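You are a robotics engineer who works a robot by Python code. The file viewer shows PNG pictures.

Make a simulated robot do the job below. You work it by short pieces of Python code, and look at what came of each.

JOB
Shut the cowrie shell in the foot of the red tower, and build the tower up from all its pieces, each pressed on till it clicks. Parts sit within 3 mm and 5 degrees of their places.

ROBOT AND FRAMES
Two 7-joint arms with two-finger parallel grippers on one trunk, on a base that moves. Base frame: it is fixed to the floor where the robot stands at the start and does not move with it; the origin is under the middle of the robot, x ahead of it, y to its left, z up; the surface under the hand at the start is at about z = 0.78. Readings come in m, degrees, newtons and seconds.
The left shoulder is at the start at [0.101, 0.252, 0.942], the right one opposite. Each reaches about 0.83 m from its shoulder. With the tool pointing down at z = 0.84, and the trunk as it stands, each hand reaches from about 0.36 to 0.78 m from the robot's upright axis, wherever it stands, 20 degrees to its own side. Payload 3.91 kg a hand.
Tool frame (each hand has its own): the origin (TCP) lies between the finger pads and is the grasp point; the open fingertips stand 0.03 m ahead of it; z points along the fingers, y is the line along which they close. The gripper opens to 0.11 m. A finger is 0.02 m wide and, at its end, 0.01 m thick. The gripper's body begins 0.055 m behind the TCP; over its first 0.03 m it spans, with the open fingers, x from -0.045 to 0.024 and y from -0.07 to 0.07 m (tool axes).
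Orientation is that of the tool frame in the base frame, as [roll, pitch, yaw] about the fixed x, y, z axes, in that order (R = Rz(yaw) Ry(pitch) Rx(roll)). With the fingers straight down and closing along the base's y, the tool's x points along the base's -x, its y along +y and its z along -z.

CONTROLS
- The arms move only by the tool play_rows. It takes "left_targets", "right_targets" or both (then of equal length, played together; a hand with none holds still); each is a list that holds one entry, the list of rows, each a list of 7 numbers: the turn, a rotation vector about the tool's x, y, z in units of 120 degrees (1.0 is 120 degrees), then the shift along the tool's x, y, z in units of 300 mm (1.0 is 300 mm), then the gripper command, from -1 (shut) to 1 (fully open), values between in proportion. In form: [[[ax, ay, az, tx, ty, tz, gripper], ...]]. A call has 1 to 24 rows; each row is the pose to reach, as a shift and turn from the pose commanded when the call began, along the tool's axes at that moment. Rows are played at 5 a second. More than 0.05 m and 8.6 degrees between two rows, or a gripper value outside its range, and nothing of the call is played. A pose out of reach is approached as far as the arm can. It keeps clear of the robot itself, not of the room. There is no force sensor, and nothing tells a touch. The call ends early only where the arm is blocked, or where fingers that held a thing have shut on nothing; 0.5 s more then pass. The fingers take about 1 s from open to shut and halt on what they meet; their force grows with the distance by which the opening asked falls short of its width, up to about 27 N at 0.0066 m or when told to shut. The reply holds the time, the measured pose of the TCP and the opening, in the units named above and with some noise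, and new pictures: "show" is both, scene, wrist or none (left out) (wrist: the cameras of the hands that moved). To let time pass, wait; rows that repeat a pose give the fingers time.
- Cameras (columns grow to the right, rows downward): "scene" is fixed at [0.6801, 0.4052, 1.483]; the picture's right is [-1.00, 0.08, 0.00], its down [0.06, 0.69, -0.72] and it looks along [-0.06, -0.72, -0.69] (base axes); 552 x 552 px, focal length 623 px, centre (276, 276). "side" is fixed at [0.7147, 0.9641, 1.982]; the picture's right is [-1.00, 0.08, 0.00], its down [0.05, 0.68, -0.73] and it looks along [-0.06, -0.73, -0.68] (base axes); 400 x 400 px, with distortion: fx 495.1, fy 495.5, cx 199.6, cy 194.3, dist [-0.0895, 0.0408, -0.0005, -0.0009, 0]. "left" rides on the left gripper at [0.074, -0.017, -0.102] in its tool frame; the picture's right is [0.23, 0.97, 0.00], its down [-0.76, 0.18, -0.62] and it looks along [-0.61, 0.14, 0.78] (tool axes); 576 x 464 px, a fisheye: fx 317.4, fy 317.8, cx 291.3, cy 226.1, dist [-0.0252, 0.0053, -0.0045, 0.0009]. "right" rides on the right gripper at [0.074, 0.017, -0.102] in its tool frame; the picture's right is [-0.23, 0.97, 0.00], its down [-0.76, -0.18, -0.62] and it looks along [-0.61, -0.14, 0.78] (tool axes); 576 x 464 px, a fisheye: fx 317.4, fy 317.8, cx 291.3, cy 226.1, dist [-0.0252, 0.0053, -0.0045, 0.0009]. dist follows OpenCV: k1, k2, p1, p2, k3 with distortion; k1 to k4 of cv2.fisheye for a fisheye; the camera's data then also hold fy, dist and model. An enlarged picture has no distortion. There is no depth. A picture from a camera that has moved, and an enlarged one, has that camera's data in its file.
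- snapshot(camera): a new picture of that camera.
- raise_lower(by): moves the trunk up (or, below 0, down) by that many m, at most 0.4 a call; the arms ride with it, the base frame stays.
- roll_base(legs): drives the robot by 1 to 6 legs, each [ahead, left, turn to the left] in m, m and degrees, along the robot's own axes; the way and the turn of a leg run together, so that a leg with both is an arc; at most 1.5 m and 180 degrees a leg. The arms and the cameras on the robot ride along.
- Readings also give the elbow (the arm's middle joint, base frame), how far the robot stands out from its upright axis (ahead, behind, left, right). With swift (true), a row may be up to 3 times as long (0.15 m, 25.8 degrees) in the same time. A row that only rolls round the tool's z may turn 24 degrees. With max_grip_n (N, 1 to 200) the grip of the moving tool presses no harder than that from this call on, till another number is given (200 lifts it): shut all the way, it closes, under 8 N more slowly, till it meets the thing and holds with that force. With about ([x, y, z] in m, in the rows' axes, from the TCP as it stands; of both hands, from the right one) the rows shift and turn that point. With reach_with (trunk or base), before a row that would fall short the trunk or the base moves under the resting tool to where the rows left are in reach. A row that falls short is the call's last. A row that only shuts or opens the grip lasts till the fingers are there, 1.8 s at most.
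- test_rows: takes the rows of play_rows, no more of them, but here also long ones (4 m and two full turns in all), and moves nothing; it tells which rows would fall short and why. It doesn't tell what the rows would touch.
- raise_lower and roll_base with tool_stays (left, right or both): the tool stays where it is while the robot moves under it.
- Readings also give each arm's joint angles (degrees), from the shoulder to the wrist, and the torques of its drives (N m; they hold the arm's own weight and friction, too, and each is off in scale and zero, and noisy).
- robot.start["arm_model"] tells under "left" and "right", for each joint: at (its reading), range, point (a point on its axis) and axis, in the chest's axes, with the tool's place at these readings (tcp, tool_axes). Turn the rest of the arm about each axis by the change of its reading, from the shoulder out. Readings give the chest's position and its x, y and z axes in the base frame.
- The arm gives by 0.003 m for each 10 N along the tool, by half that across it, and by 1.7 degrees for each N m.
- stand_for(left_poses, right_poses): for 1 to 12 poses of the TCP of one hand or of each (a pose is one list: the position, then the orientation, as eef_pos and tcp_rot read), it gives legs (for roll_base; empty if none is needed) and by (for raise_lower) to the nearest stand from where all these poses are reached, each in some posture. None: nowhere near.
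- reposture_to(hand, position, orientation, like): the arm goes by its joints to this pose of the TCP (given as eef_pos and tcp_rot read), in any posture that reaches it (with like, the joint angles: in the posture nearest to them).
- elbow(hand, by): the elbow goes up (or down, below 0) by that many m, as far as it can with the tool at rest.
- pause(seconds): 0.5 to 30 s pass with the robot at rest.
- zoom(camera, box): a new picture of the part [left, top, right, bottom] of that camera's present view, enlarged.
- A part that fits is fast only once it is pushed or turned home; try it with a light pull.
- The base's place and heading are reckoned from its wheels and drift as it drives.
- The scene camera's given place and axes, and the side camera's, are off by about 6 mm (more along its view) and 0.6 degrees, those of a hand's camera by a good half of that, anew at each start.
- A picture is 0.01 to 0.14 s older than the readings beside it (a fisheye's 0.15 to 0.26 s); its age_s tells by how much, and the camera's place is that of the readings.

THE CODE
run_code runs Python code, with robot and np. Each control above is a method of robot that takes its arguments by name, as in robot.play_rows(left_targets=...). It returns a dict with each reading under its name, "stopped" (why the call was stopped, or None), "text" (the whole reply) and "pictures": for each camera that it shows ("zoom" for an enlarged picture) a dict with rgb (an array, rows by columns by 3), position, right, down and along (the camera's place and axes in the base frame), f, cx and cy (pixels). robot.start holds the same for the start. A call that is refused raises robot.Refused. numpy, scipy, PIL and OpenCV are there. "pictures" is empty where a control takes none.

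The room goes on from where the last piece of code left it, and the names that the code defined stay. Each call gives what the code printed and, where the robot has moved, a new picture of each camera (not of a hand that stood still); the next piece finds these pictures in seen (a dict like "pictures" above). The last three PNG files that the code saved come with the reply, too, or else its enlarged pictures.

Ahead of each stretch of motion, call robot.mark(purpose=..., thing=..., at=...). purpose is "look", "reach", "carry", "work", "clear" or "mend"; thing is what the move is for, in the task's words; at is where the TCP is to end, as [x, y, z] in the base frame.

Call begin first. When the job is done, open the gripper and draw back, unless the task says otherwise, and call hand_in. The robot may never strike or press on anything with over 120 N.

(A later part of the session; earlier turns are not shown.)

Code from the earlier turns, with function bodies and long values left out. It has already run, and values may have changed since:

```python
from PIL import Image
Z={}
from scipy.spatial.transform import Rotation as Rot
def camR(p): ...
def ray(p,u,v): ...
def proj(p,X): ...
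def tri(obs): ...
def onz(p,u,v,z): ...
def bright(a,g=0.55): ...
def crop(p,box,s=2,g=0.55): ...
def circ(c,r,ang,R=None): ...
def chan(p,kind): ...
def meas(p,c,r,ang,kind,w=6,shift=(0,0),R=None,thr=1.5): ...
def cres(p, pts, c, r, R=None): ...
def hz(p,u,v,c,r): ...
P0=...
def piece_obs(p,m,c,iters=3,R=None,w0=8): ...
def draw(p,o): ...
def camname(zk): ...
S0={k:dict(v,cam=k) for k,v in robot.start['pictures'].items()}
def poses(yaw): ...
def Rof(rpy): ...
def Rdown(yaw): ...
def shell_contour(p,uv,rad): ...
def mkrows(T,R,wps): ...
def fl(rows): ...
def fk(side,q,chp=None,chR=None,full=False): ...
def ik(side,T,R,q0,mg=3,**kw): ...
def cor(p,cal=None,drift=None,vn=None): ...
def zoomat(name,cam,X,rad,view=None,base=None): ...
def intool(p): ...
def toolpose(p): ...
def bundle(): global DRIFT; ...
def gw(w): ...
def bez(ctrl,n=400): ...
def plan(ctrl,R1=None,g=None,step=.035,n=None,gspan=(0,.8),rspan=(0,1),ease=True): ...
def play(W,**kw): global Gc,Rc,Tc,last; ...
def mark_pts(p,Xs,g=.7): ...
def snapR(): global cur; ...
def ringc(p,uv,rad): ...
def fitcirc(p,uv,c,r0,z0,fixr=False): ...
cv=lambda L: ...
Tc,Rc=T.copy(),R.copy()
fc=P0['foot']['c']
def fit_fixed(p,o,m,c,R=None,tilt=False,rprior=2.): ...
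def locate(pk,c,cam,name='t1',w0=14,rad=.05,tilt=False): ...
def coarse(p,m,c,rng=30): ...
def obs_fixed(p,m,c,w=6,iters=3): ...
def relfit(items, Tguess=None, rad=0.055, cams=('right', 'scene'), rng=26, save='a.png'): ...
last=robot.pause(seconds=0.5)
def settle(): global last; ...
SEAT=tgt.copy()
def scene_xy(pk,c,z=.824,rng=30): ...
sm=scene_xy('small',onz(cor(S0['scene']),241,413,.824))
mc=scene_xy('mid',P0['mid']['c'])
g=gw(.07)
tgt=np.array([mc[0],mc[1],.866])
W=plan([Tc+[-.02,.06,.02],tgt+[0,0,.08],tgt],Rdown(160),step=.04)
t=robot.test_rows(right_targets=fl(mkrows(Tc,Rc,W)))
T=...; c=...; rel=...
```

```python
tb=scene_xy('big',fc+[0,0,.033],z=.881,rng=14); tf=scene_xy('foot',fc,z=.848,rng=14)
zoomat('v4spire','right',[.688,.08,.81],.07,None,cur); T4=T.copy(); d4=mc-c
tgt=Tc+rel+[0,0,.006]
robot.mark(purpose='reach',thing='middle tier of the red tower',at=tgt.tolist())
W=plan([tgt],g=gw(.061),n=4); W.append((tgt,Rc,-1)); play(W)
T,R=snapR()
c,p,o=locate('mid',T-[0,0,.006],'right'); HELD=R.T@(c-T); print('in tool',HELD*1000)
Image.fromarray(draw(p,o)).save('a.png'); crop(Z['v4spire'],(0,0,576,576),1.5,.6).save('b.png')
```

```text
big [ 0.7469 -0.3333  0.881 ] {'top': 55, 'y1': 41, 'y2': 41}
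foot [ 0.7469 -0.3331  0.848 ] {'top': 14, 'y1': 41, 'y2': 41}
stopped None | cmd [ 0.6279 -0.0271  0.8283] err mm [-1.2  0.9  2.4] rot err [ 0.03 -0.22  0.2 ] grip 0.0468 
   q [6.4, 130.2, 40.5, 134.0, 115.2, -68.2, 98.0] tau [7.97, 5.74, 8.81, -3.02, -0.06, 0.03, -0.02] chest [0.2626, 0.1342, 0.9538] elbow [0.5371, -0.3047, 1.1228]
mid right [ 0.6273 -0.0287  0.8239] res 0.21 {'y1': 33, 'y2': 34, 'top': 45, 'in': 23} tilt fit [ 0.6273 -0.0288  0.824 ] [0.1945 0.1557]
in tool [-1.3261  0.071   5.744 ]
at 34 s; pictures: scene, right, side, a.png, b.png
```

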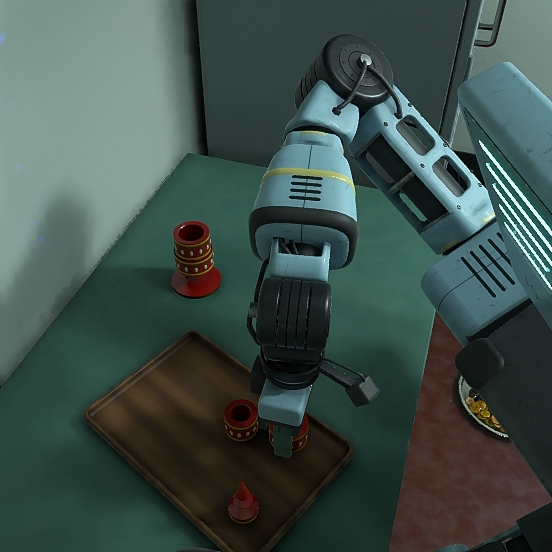

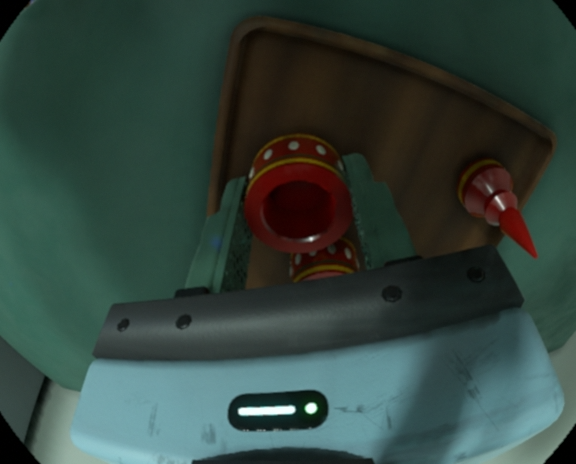

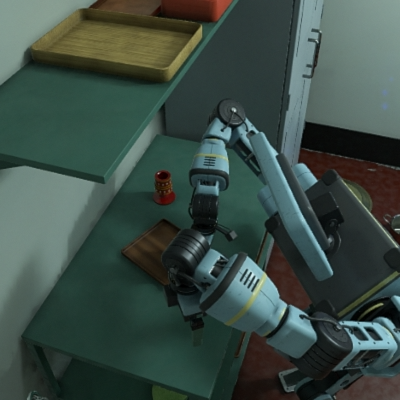

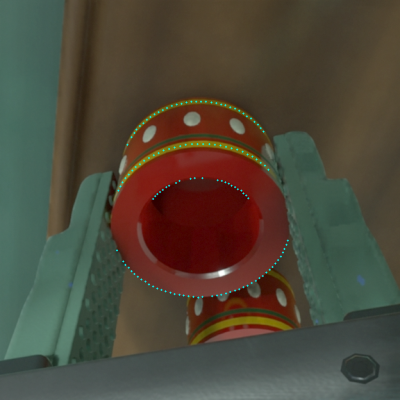

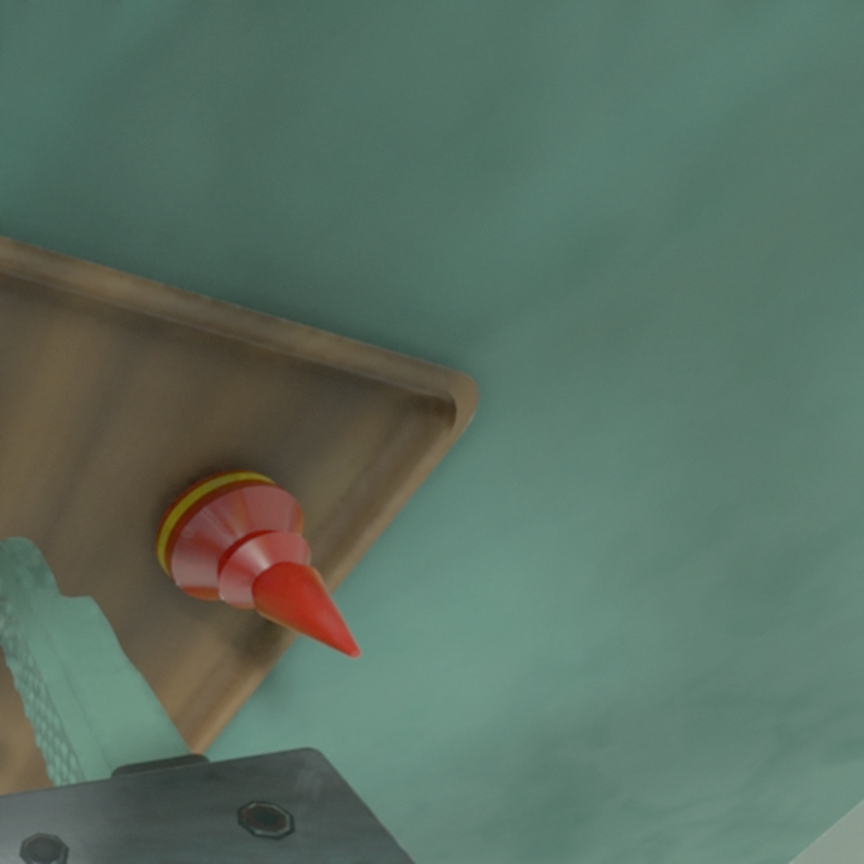

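```python
Rtow=Rot.from_rotvec(np.radians([-.15,.25,0])).as_matrix()@Rdown(145)
tgt=tb+[0,.0004,.033+.019]-Rtow@HELD
W=plan([Tc+[0,0,.16],tgt+[-.005,.015,.06],tgt],Rtow,step=.04)
t=robot.test_rows(right_targets=fl(mkrows(Tc,Rc,W))); print(len(W),t['text'])
if 'every row' in t['text']:
    robot.mark(purpose='carry',thing='middle tier of the red tower',at=(tgt-[0,0,.02]).tolist()); play(W); settle()
    F=relfit([('big',tb,False),('mid',tb+[0,0,.053],True)],rng=18)
```

```text
14 every row is in reach
stopped None | cmd [ 0.7458 -0.3322  0.9387] err mm [-1.9 -0.   1.7] rot err [-0.2   0.12  0.2 ] grip 0.0468 
   q [35.8, 109.9, 15.0, 88.6, 109.8, -101.8, 52.9] tau [6.99, 16.72, 11.5, -1.89, -0.05, 0.01, 0.0] chest [0.2626, 0.1343, 0.9536] elbow [0.4507, -0.4005, 1.0595]
settled err [-1.9  0.2  1.9] [-179.7, -0.1, 145.2] tau [6.62, 16.82, 11.51, -2.22, -0.06, -0.02, -0.04] grip 0.0468
   right big [ 0.7466 -0.3334  0.88  ] {'top': 4, 'y1': 35, 'y2': 37}
   right mid [ 0.746  -0.3328  0.9335] {'top': 51, 'y1': 36, 'y2': 37}
   scene big [ 0.747  -0.3339  0.8805] {'top': 19, 'y1': 41, 'y2': 41}
   scene mid [ 0.7462 -0.3318  0.9351] {'top': 33, 'y1': 25, 'y2': 27}
big [ 0.7469 -0.3335  0.8808] tilt [-0.   -0.01]
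mid [ 0.7463 -0.3329  0.9342] tilt [-0.06  0.33]
TCP [ 0.7451 -0.3322  0.9398] cmd [ 0.7458 -0.3322  0.9387] med res 0.07 last in tool [-1.3684  0.0305  5.6536]
mid shoulder rel big top, mm [-0.87  0.53 20.35]
at 38 s; pictures: scene, right, side, a.png
```

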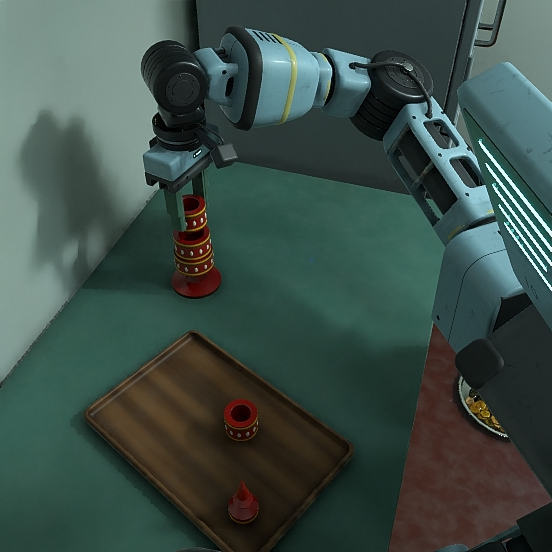

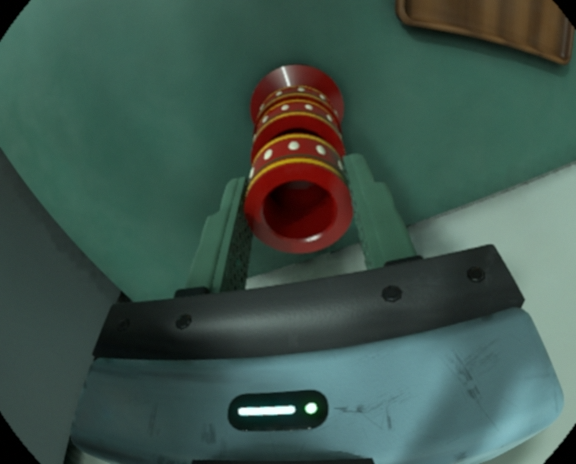

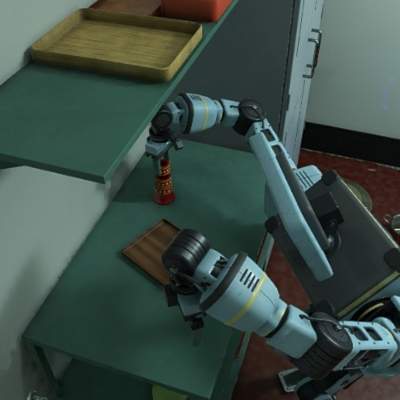

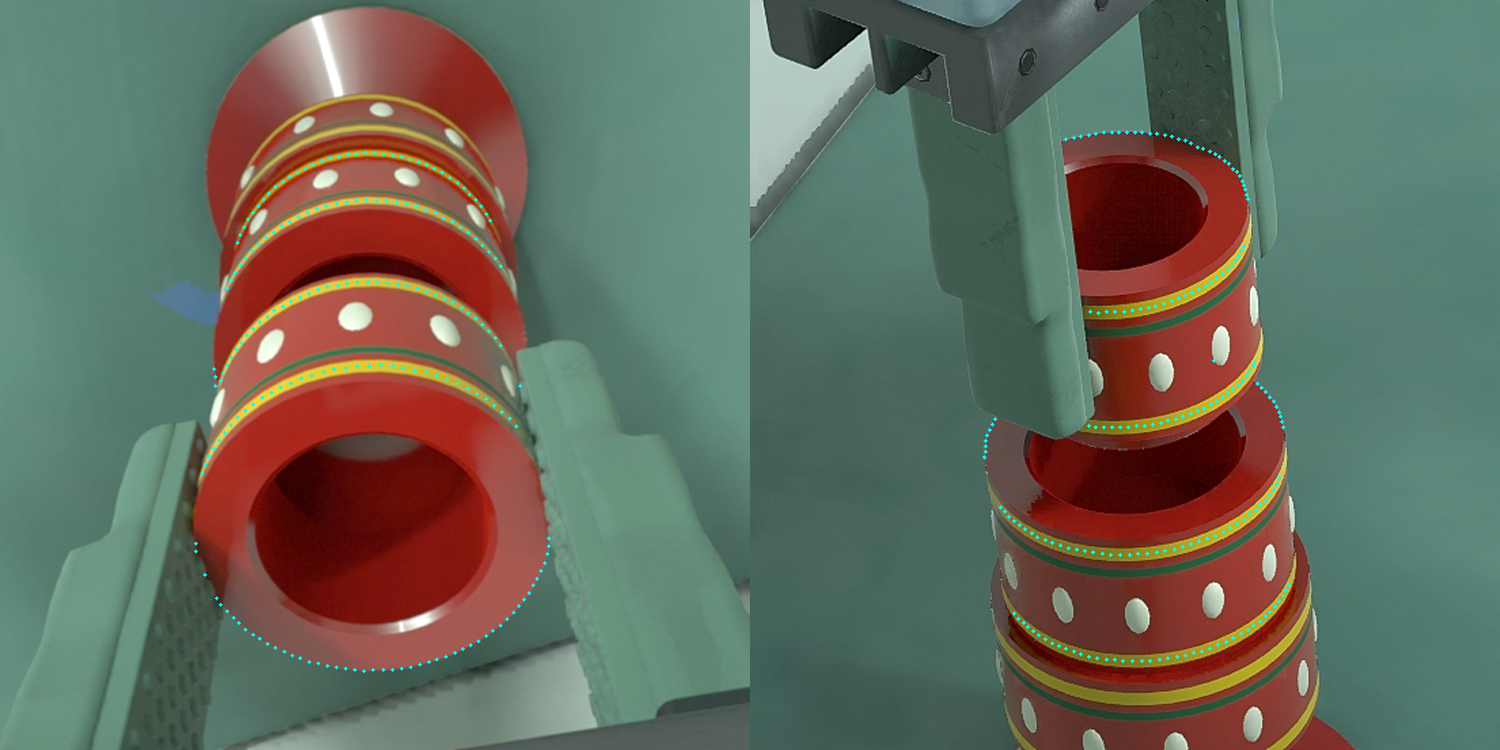

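```python
def gap(F,a,b): return F[b][0]-F[b][1][:,2]*P0[b].get('h',.033)-F[a][0]
tgt=Tc+[.0007,-.0004,-.0205]; SEAT=tgt.copy()
robot.mark(purpose='carry',thing='middle tier of the red tower',at=tgt.tolist())
play(plan([tgt+[0,0,.017],tgt],n=5))
ez=last['right_eef_pos'][2]-Tc[2]
if ez<.0052:
    robot.mark(purpose='work',thing='middle tier of the red tower',at=SEAT.tolist())
    play(plan([SEAT+[0,0,-.007]],n=3))
settle()
F=relfit([('big',tb,False),('mid',tb+[0,0,.033],True)],rng=14)
```

```text
stopped None | cmd [ 0.7465 -0.3326  0.9182] err mm [ 0.3 -0.1  3.4] rot err [-0.04  0.    0.2 ] grip 0.0468 
   q [35.7, 108.1, 13.9, 90.0, 108.2, -100.3, 53.4] tau [5.47, 16.12, 10.87, -2.45, -0.12, 0.29, -0.03] chest [0.2623, 0.1343, 0.9536] elbow [0.4542, -0.4016, 1.0498]
stopped None | cmd [ 0.7465 -0.3326  0.9112] err mm [-0.1  1.5 11. ] rot err [-0.02 -0.5   0.1 ] grip 0.0468 
   q [36.4, 107.4, 13.6, 90.5, 107.6, -100.2, 53.6] tau [2.66, 11.15, 4.47, -1.2, -0.25, 0.35, -0.07] chest [0.264, 0.1357, 0.9543] elbow [0.4511, -0.4031, 1.0459]
settled err [-0.1  1.5 11. ] [-180.0, 0.3, 145.1] tau [2.75, 11.68, 4.85, -0.87, -0.2, 0.39, -0.01] grip 0.0468
   right big [ 0.7484 -0.3319  0.8822] {'top': 4, 'y1': 34, 'y2': 37}
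   right mid [ 0.7486 -0.3319  0.9152] {'top': 51, 'y1': 36, 'y2': 38}
   scene big [ 0.7473 -0.3343  0.88  ] {'top': 11, 'y1': 41, 'y2': 41}
   scene mid [ 0.7472 -0.3334  0.914 ] {'top': 32, 'y1': 25, 'y2': 27}
big [ 0.7472 -0.3338  0.8804] tilt [-0.    0.01]
mid [ 0.7472 -0.3338  0.9137] tilt [-0.05  0.01]
TCP [ 0.7461 -0.333   0.9193] cmd [ 0.7465 -0.3326  0.9112] med res 0.06 last in tool [-1.3911  0.0379  5.6922]
mid shoulder rel big top, mm [0.02 0.01 0.23]
at 41 s; pictures: scene, right, side, a.png
```

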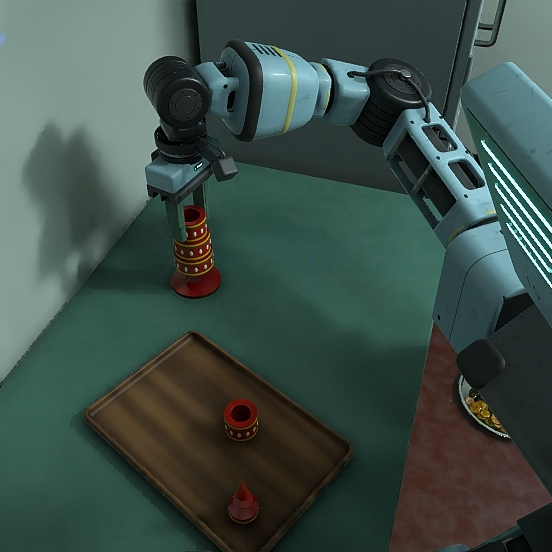

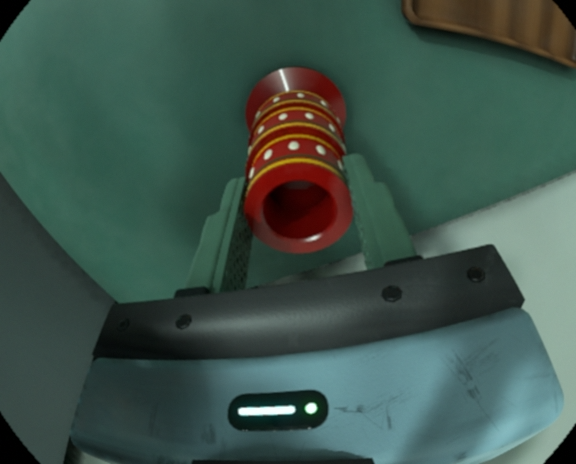

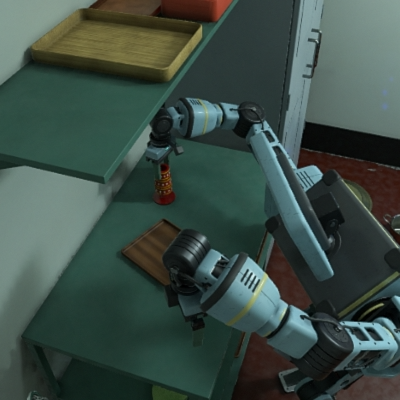

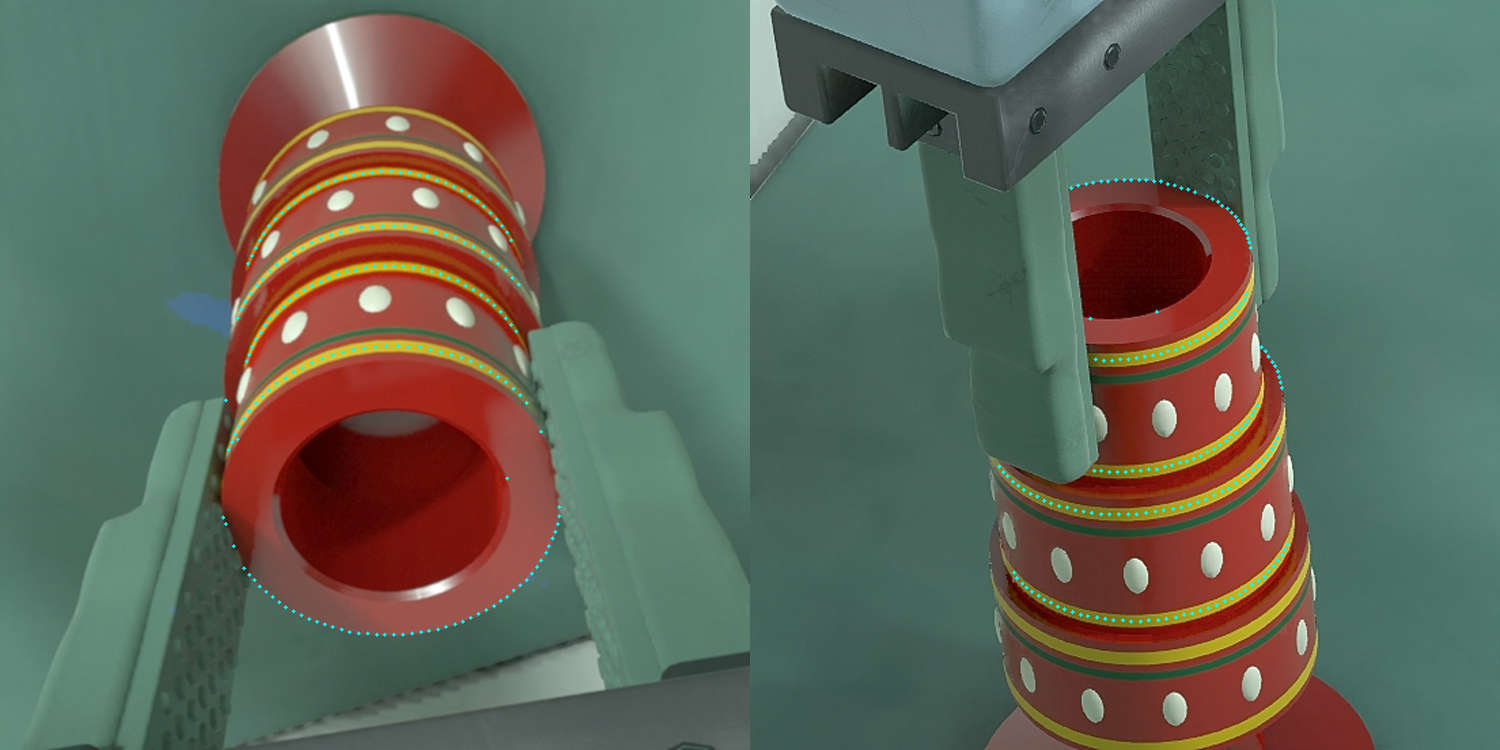

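```python
tgt=SEAT+[0,0,.004]
robot.mark(purpose='work',thing='middle tier of the red tower',at=tgt.tolist())
play(plan([tgt],n=3)); settle()
F=relfit([('foot',tf+[0,0,.003],True),('big',tb+[0,0,.003],True),('mid',tb+[0,0,.036],True)],rng=12,rad=.07)
```

```text
stopped None | cmd [ 0.7465 -0.3326  0.9222] err mm [-1.3 -0.8  1.8] rot err [-0.05 -0.36  0.1 ] grip 0.0468 
   q [36.2, 108.0, 14.0, 90.1, 108.1, -100.5, 53.5] tau [6.54, 17.44, 12.21, -2.16, -0.07, 0.0, -0.06] chest [0.2639, 0.1342, 0.9535] elbow [0.4544, -0.4015, 1.0493]
settled err [-1.2 -0.9  1.8] [-179.9, 0.2, 145.1] tau [6.86, 17.46, 12.05, -2.27, -0.08, 0.02, -0.03] grip 0.0468
   right foot [ 0.7471 -0.3345  0.8505] {'top': 4, 'y1': 29, 'y2': 29}
   right big [ 0.7472 -0.3344  0.884 ] {'top': 2, 'y1': 35, 'y2': 37}
   right mid [ 0.7474 -0.3343  0.917 ] {'top': 51, 'y1': 35, 'y2': 38}
   scene foot [ 0.748  -0.3337  0.8509] {'top': 15, 'y1': 41, 'y2': 41}
   scene big [ 0.7482 -0.3352  0.8828] {'top': 10, 'y1': 41, 'y2': 41}
   scene mid [ 0.7482 -0.3335  0.9174] {'top': 32, 'y1': 25, 'y2': 27}
foot [ 0.748  -0.3341  0.8506] tilt [-0.18  0.13]
big [ 0.7481 -0.3341  0.8838] tilt [-0.14  0.14]
mid [ 0.7482 -0.334   0.917 ] tilt [-0.11  0.11]
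TCP [ 0.747  -0.3332  0.9227] cmd [ 0.7465 -0.3326  0.9222] med res 0.05 last in tool [-1.3847  0.0475  5.6594]
big shoulder rel foot top, mm [ 0.02 -0.06  0.2 ]
mid shoulder rel big top, mm [0.03 0.02 0.25]
at 42 s; pictures: scene, right, side, a.png
```

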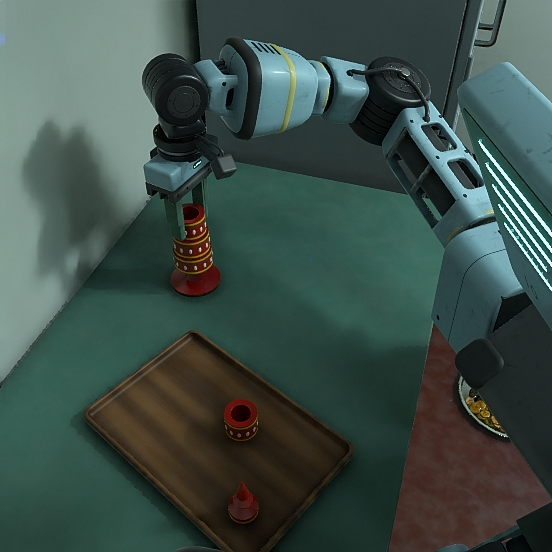

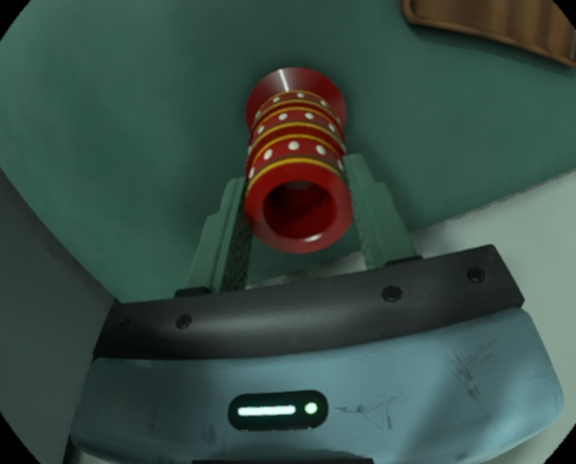

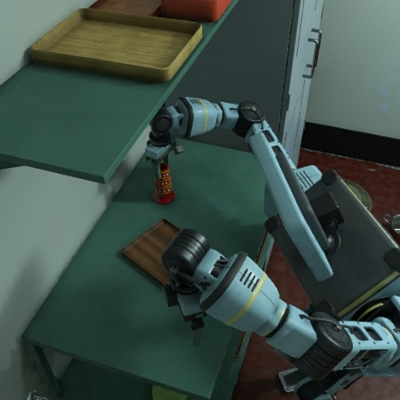

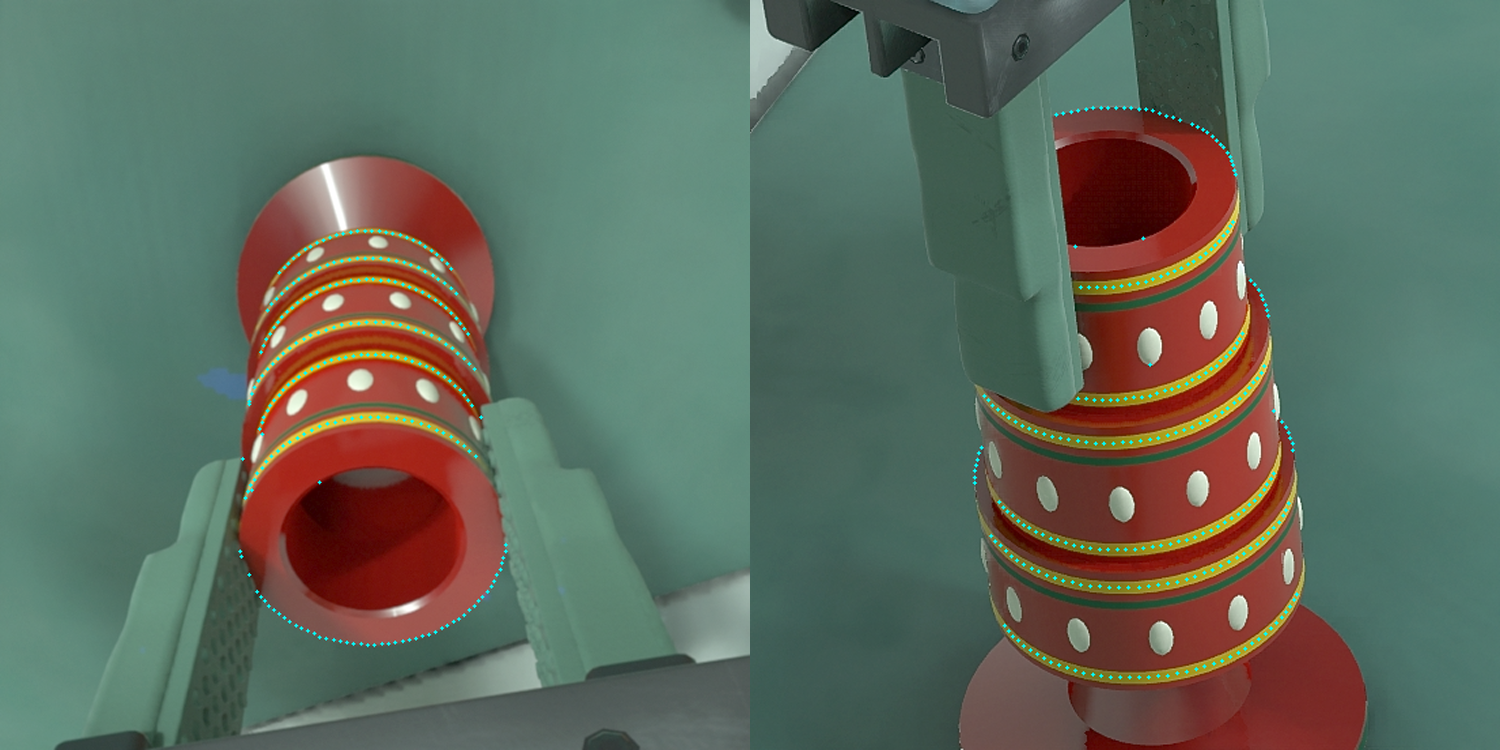

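```python
sm=scene_xy('small',sm)
tgt=SEAT+[-.001,-.0005,-.0002]
robot.mark(purpose='carry',thing='red tower',at=tgt.tolist())
play(plan([tgt],n=2))
robot.mark(purpose='clear',thing='middle tier of the red tower',at=(tgt+[0,0,.038]).tolist())
g=gw(.063); W=[(Tc,Rc,g)]+[(p,R_,g) for p,R_,_ in plan([tgt+[0,0,.038]],n=3)]; play(W)
tgt=np.array([sm[0],sm[1],.866])
W=plan([Tc+[-.015,.09,.01],tgt+[0,0,.07],tgt],Rdown(160),step=.04)
t=robot.test_rows(right_targets=fl(mkrows(Tc,Rc,W))); print(len(W),t['text'])
if 'every row' in t['text']:
    robot.mark(purpose='reach',thing='narrow tier of the red tower',at=[float(sm[0]),float(sm[1]),.829]); play(W); settle()
    T,R=snapR(); c,p,o=locate('small',sm,'right'); rel=c-T; print('rel',rel*1000); Image.fromarray(draw(p,o)).save('a.png')
```

```text
small [ 0.6859 -0.0451  0.824 ] {'top': 55, 'y1': 41, 'y2': 41}
stopped None | cmd [ 0.7455 -0.3331  0.918 ] err mm [-2.  -0.2  3. ] rot err [ 0.06 -0.55  0.2 ] grip 0.0468 
   q [37.1, 107.1, 13.4, 90.7, 107.4, -100.5, 53.7] tau [6.24, 15.88, 10.02, -1.41, -0.03, -0.13, 0.0] chest [0.2637, 0.1343, 0.9536] elbow [0.4529, -0.4034, 1.0422]
stopped None | cmd [ 0.7455 -0.3331  0.956 ] err mm [-0.4  1.   3.3] rot err [0.1  0.03 0.3 ] grip 0.063 
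   q [35.2, 111.9, 16.3, 86.3, 111.5, -103.0, 51.6] tau [6.59, 15.81, 10.76, -2.13, -0.07, 0.0, -0.01] chest [0.2639, 0.1342, 0.9535] elbow [0.4521, -0.3935, 1.0703]
12 every row is in reach
stopped None | cmd [ 0.6859 -0.0451  0.866 ] err mm [-0.6  0.3  1.2] rot err [ 0.21 -0.29 -0.1 ] grip 0.063 
   q [12.8, 134.6, 32.4, 121.1, 124.0, -69.2, 81.9] tau [9.41, 5.89, 8.91, -3.66, -0.07, 0.0, -0.02] chest [0.2638, 0.1342, 0.9536] elbow [0.5227, -0.2926, 1.1483]
settled err [-0.5  0.4  1. ] [179.7, 0.2, 159.9] tau [8.79, 6.83, 9.15, -3.93, -0.07, -0.02, -0.01] grip 0.063
small right [ 0.6858 -0.0461  0.8241] res 0.18 {'y1': 39, 'y2': 37, 'top': 49, 'in': 33} tilt fit [ 0.6858 -0.0461  0.8241] [0.0738 0.1599]
rel [  0.6972  -0.3245 -42.8131]
at 48 s; pictures: scene, right, side, a.png
```

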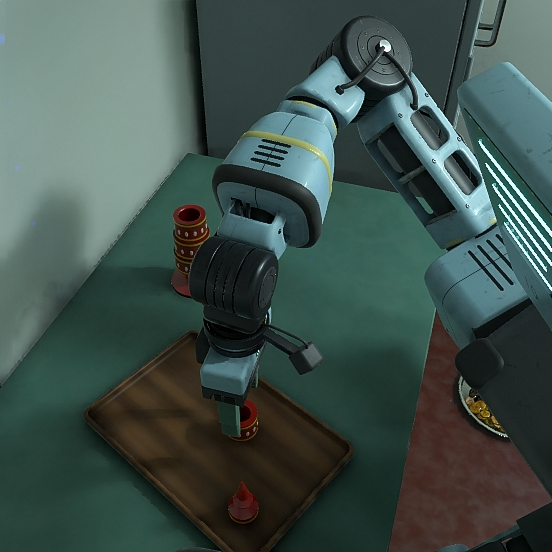

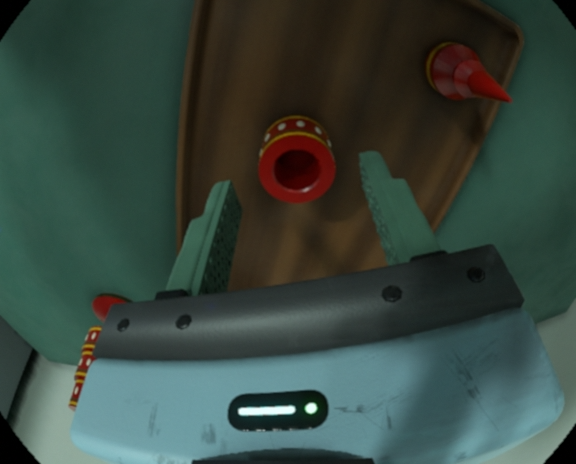

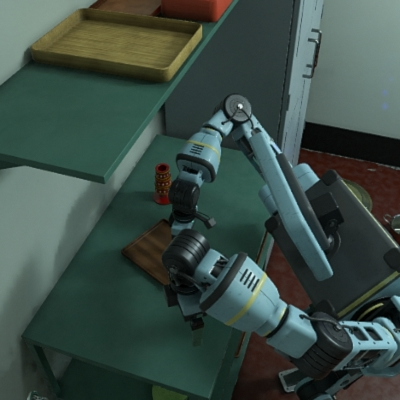

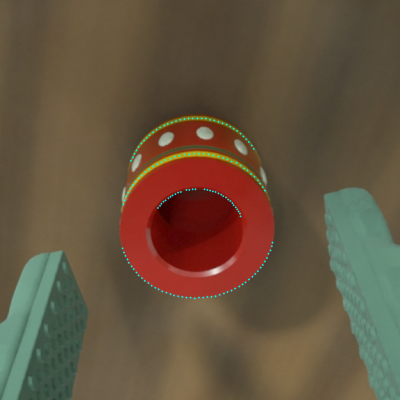

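```python
zoomat('v5spire','right',[.688,.08,.81],.07,None,cur); d5=sm-c
tgt=Tc+rel+[0,0,.006]
robot.mark(purpose='reach',thing='narrow tier of the red tower',at=tgt.tolist())
W=plan([tgt],g=gw(.054),n=4); W.append((tgt,Rc,-1)); play(W)
T,R=snapR()
c,p,o=locate('small',T-[0,0,.006],'right'); HELD=R.T@(c-T); print('in tool',HELD*1000)
tm=scene_xy('mid',tb+[0,0,.033],z=.914,rng=14)
Image.fromarray(np.hstack([draw(p,o),draw(Z['t2'],{})])).save('a.png'); crop(Z['v5spire'],(0,0,576,576),1.5,.6).save('b.png')
```

```text
stopped None | cmd [ 0.6866 -0.0454  0.8292] err mm [ 0.  -1.4  0.6] rot err [ 0.25 -0.2  -0.1 ] grip 0.0396 
   q [9.1, 134.7, 30.3, 123.1, 119.7, -64.1, 83.8] tau [8.92, 6.39, 8.88, -3.36, -0.06, 0.06, -0.02] chest [0.2639, 0.1342, 0.9535] elbow [0.5387, -0.2856, 1.1431]
small right [ 0.6846 -0.0479  0.825 ] res 0.13 {'y1': 36, 'y2': 34, 'top': 47, 'in': 31} tilt fit [ 0.6846 -0.0479  0.825 ] [0.0403 0.1236]
in tool [0.0171 0.0626 5.7219]
mid [ 0.7468 -0.3346  0.914 ] {'top': 55, 'y1': 41, 'y2': 41}
at 50 s; pictures: scene, right, side, a.png, b.png
```

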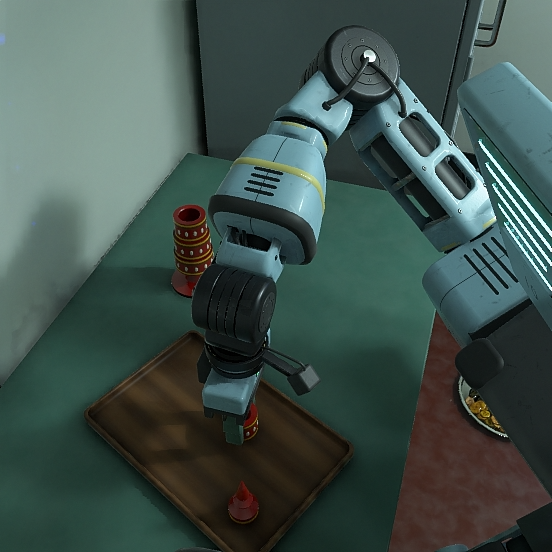

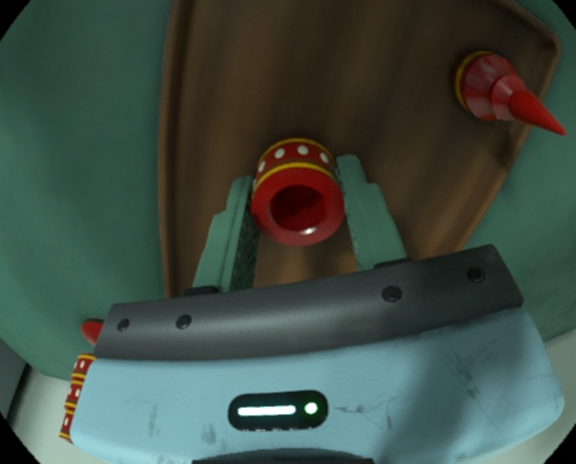

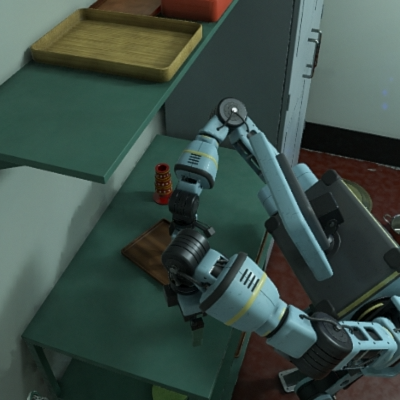

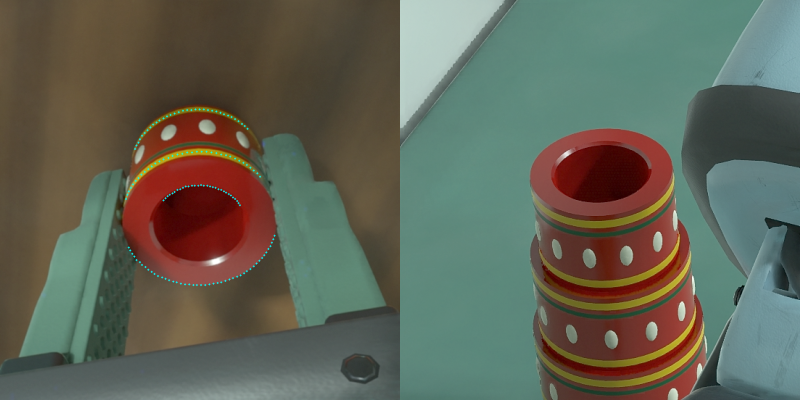

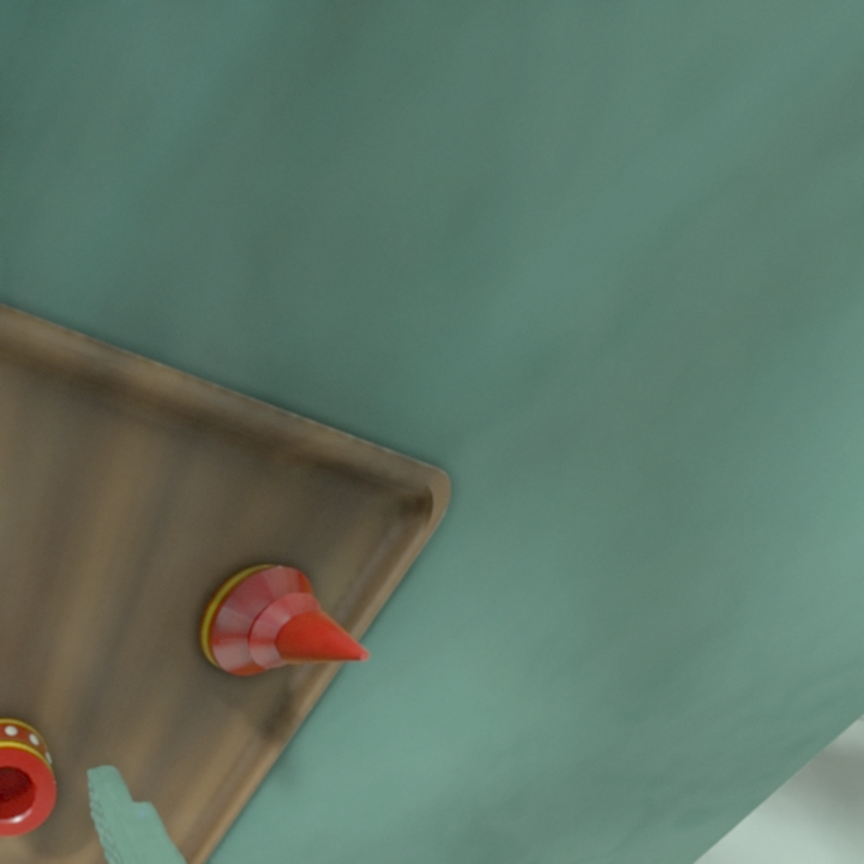

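```python
Rtow=Rot.from_rotvec(np.radians([0,.1,0])).as_matrix()@Rdown(145)
tgt=tm+[.0004,0,.033+.019]-Rtow@HELD
W=plan([Tc+[0,0,.17],tgt+[-.003,.015,.06],tgt],Rtow,step=.04)
t=robot.test_rows(right_targets=fl(mkrows(Tc,Rc,W))); print(len(W),t['text'])
if 'every row' in t['text']:
    robot.mark(purpose='carry',thing='narrow tier of the red tower',at=(tgt-[0,0,.02]).tolist()); play(W); settle()
    F=relfit([('mid',tm,False),('small',tm+[0,0,.053],True)],rng=18)
```

```text
14 every row is in reach
stopped None | cmd [ 0.7472 -0.3346  0.9717] err mm [-0.2  1.   2.7] rot err [0.11 0.06 0.1 ] grip 0.0395 
   q [34.2, 113.9, 17.3, 83.7, 113.2, -103.6, 50.4] tau [6.38, 16.71, 10.8, -2.16, -0.08, 0.02, -0.01] chest [0.264, 0.1342, 0.9535] elbow [0.456, -0.3879, 1.0804]
settled err [-0.4  1.5  2.9] [-180.0, -0.2, 145.1] tau [6.64, 16.82, 11.02, -2.43, -0.04, 0.01, -0.05] grip 0.0395
   right mid [ 0.7467 -0.3332  0.9147] {'top': 10, 'y1': 36, 'y2': 37}
   right small [ 0.7479 -0.333   0.9675] {'top': 51, 'y1': 35, 'y2': 38}
   scene mid [ 0.7469 -0.3348  0.9138] {'top': 25, 'y1': 41, 'y2': 41}
   scene small [ 0.7479 -0.3329  0.9681] {'top': 33, 'y1': 25, 'y2': 27}
mid [ 0.7469 -0.3346  0.914 ] tilt [0. 0.]
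small [ 0.748  -0.3343  0.9671] tilt [-0.2   0.38]
TCP [ 0.7479 -0.3344  0.9728] cmd [ 0.7472 -0.3346  0.9717] med res 0.07 last in tool [-0.0457  0.1693  5.7207]
small shoulder rel mid top, mm [ 0.91  0.18 20.08]
at 53 s; pictures: scene, right, side, a.png
```

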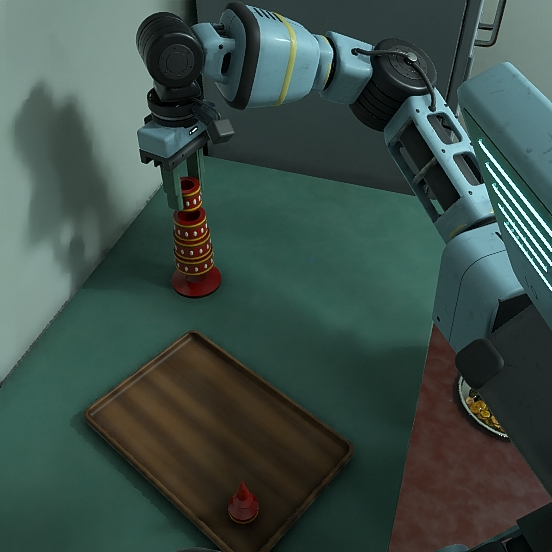

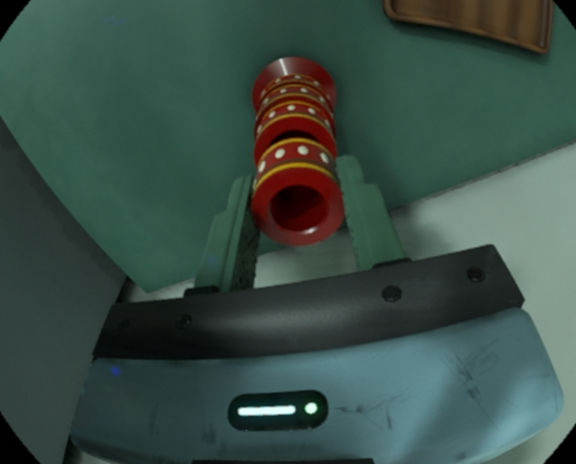

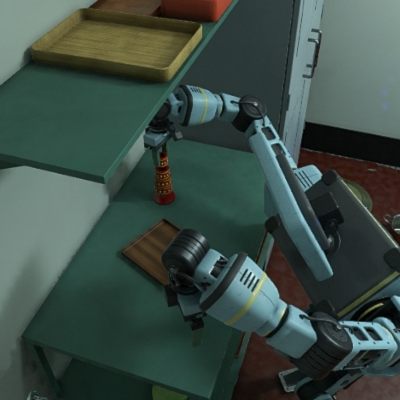

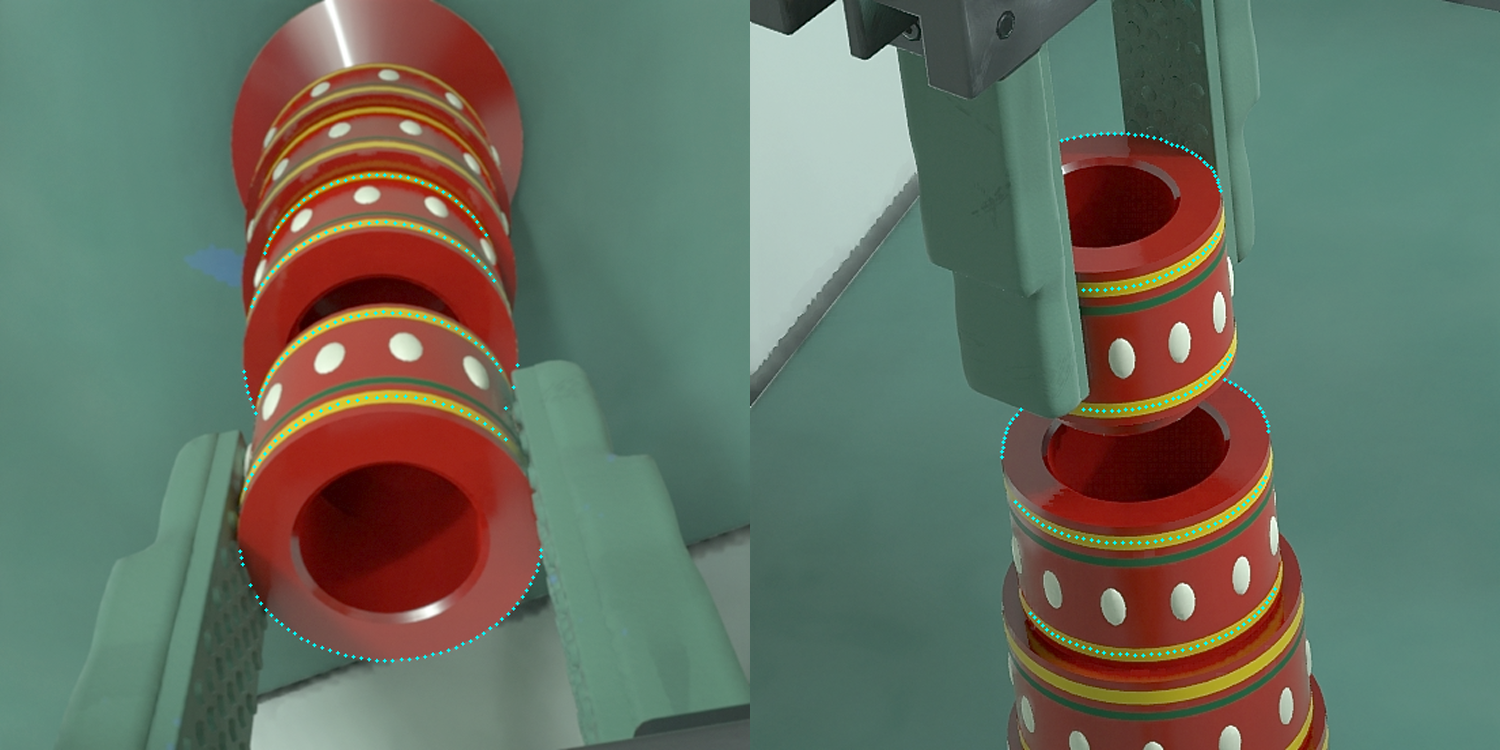

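```python
tgt=Tc+[-.0009,-.0001,-.0202]; SEAT=tgt.copy()
robot.mark(purpose='carry',thing='narrow tier of the red tower',at=tgt.tolist())
play(plan([tgt+[0,0,.017],tgt],n=5))
ez=last['right_eef_pos'][2]-Tc[2]
if ez<.0055:
    robot.mark(purpose='work',thing='narrow tier of the red tower',at=SEAT.tolist())
    play(plan([SEAT+[0,0,-.007]],n=3))
settle()
F=relfit([('mid',tm,True),('small',tm+[0,0,.033],True)],rng=14)
```

```text
stopped None | cmd [ 0.7463 -0.3347  0.9515] err mm [-1.3 -1.2  4.7] rot err [ 0.28 -0.05 -0.  ] grip 0.0395 
   q [35.8, 111.2, 15.7, 86.5, 111.1, -102.6, 51.6] tau [5.91, 15.58, 9.55, -2.01, -0.13, -0.26, 0.02] chest [0.2638, 0.1344, 0.9536] elbow [0.4513, -0.394, 1.065]
stopped None | cmd [ 0.7463 -0.3347  0.9445] err mm [-0.4 -0.2  9. ] rot err [ 0.3  -0.55  0.1 ] grip 0.0395 
   q [36.0, 110.8, 15.6, 86.8, 110.8, -102.3, 51.8] tau [2.92, 11.29, 4.3, -0.82, -0.13, -0.2, -0.03] chest [0.2636, 0.1356, 0.9553] elbow [0.4503, -0.3945, 1.0624]
settled err [-0.5 -0.2  9. ] [179.5, 0.2, 145.1] tau [2.73, 12.4, 4.83, -1.0, -0.1, -0.3, -0.01] grip 0.0395
   right mid [ 0.7469 -0.3345  0.914 ] {'top': 4, 'y1': 37, 'y2': 38}
   right small [ 0.747  -0.3347  0.9465] {'top': 49, 'y1': 36, 'y2': 39}
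   scene mid [ 0.7462 -0.3356  0.9131] {'top': 10, 'y1': 41, 'y2': 41}
   scene small [ 0.7461 -0.3355  0.9464] {'top': 32, 'y1': 25, 'y2': 27}
mid [ 0.7462 -0.335   0.9136] tilt [ 0.04 -0.12]
small [ 0.7461 -0.3351  0.9467] tilt [ 0.03 -0.23]
TCP [ 0.7459 -0.3352  0.9524] cmd [ 0.7463 -0.3347  0.9445] med res 0.06 last in tool [-0.0289  0.1672  5.6536]
small shoulder rel mid top, mm [ 0.01 -0.02  0.13]
at 56 s; pictures: scene, right, side, a.png
```

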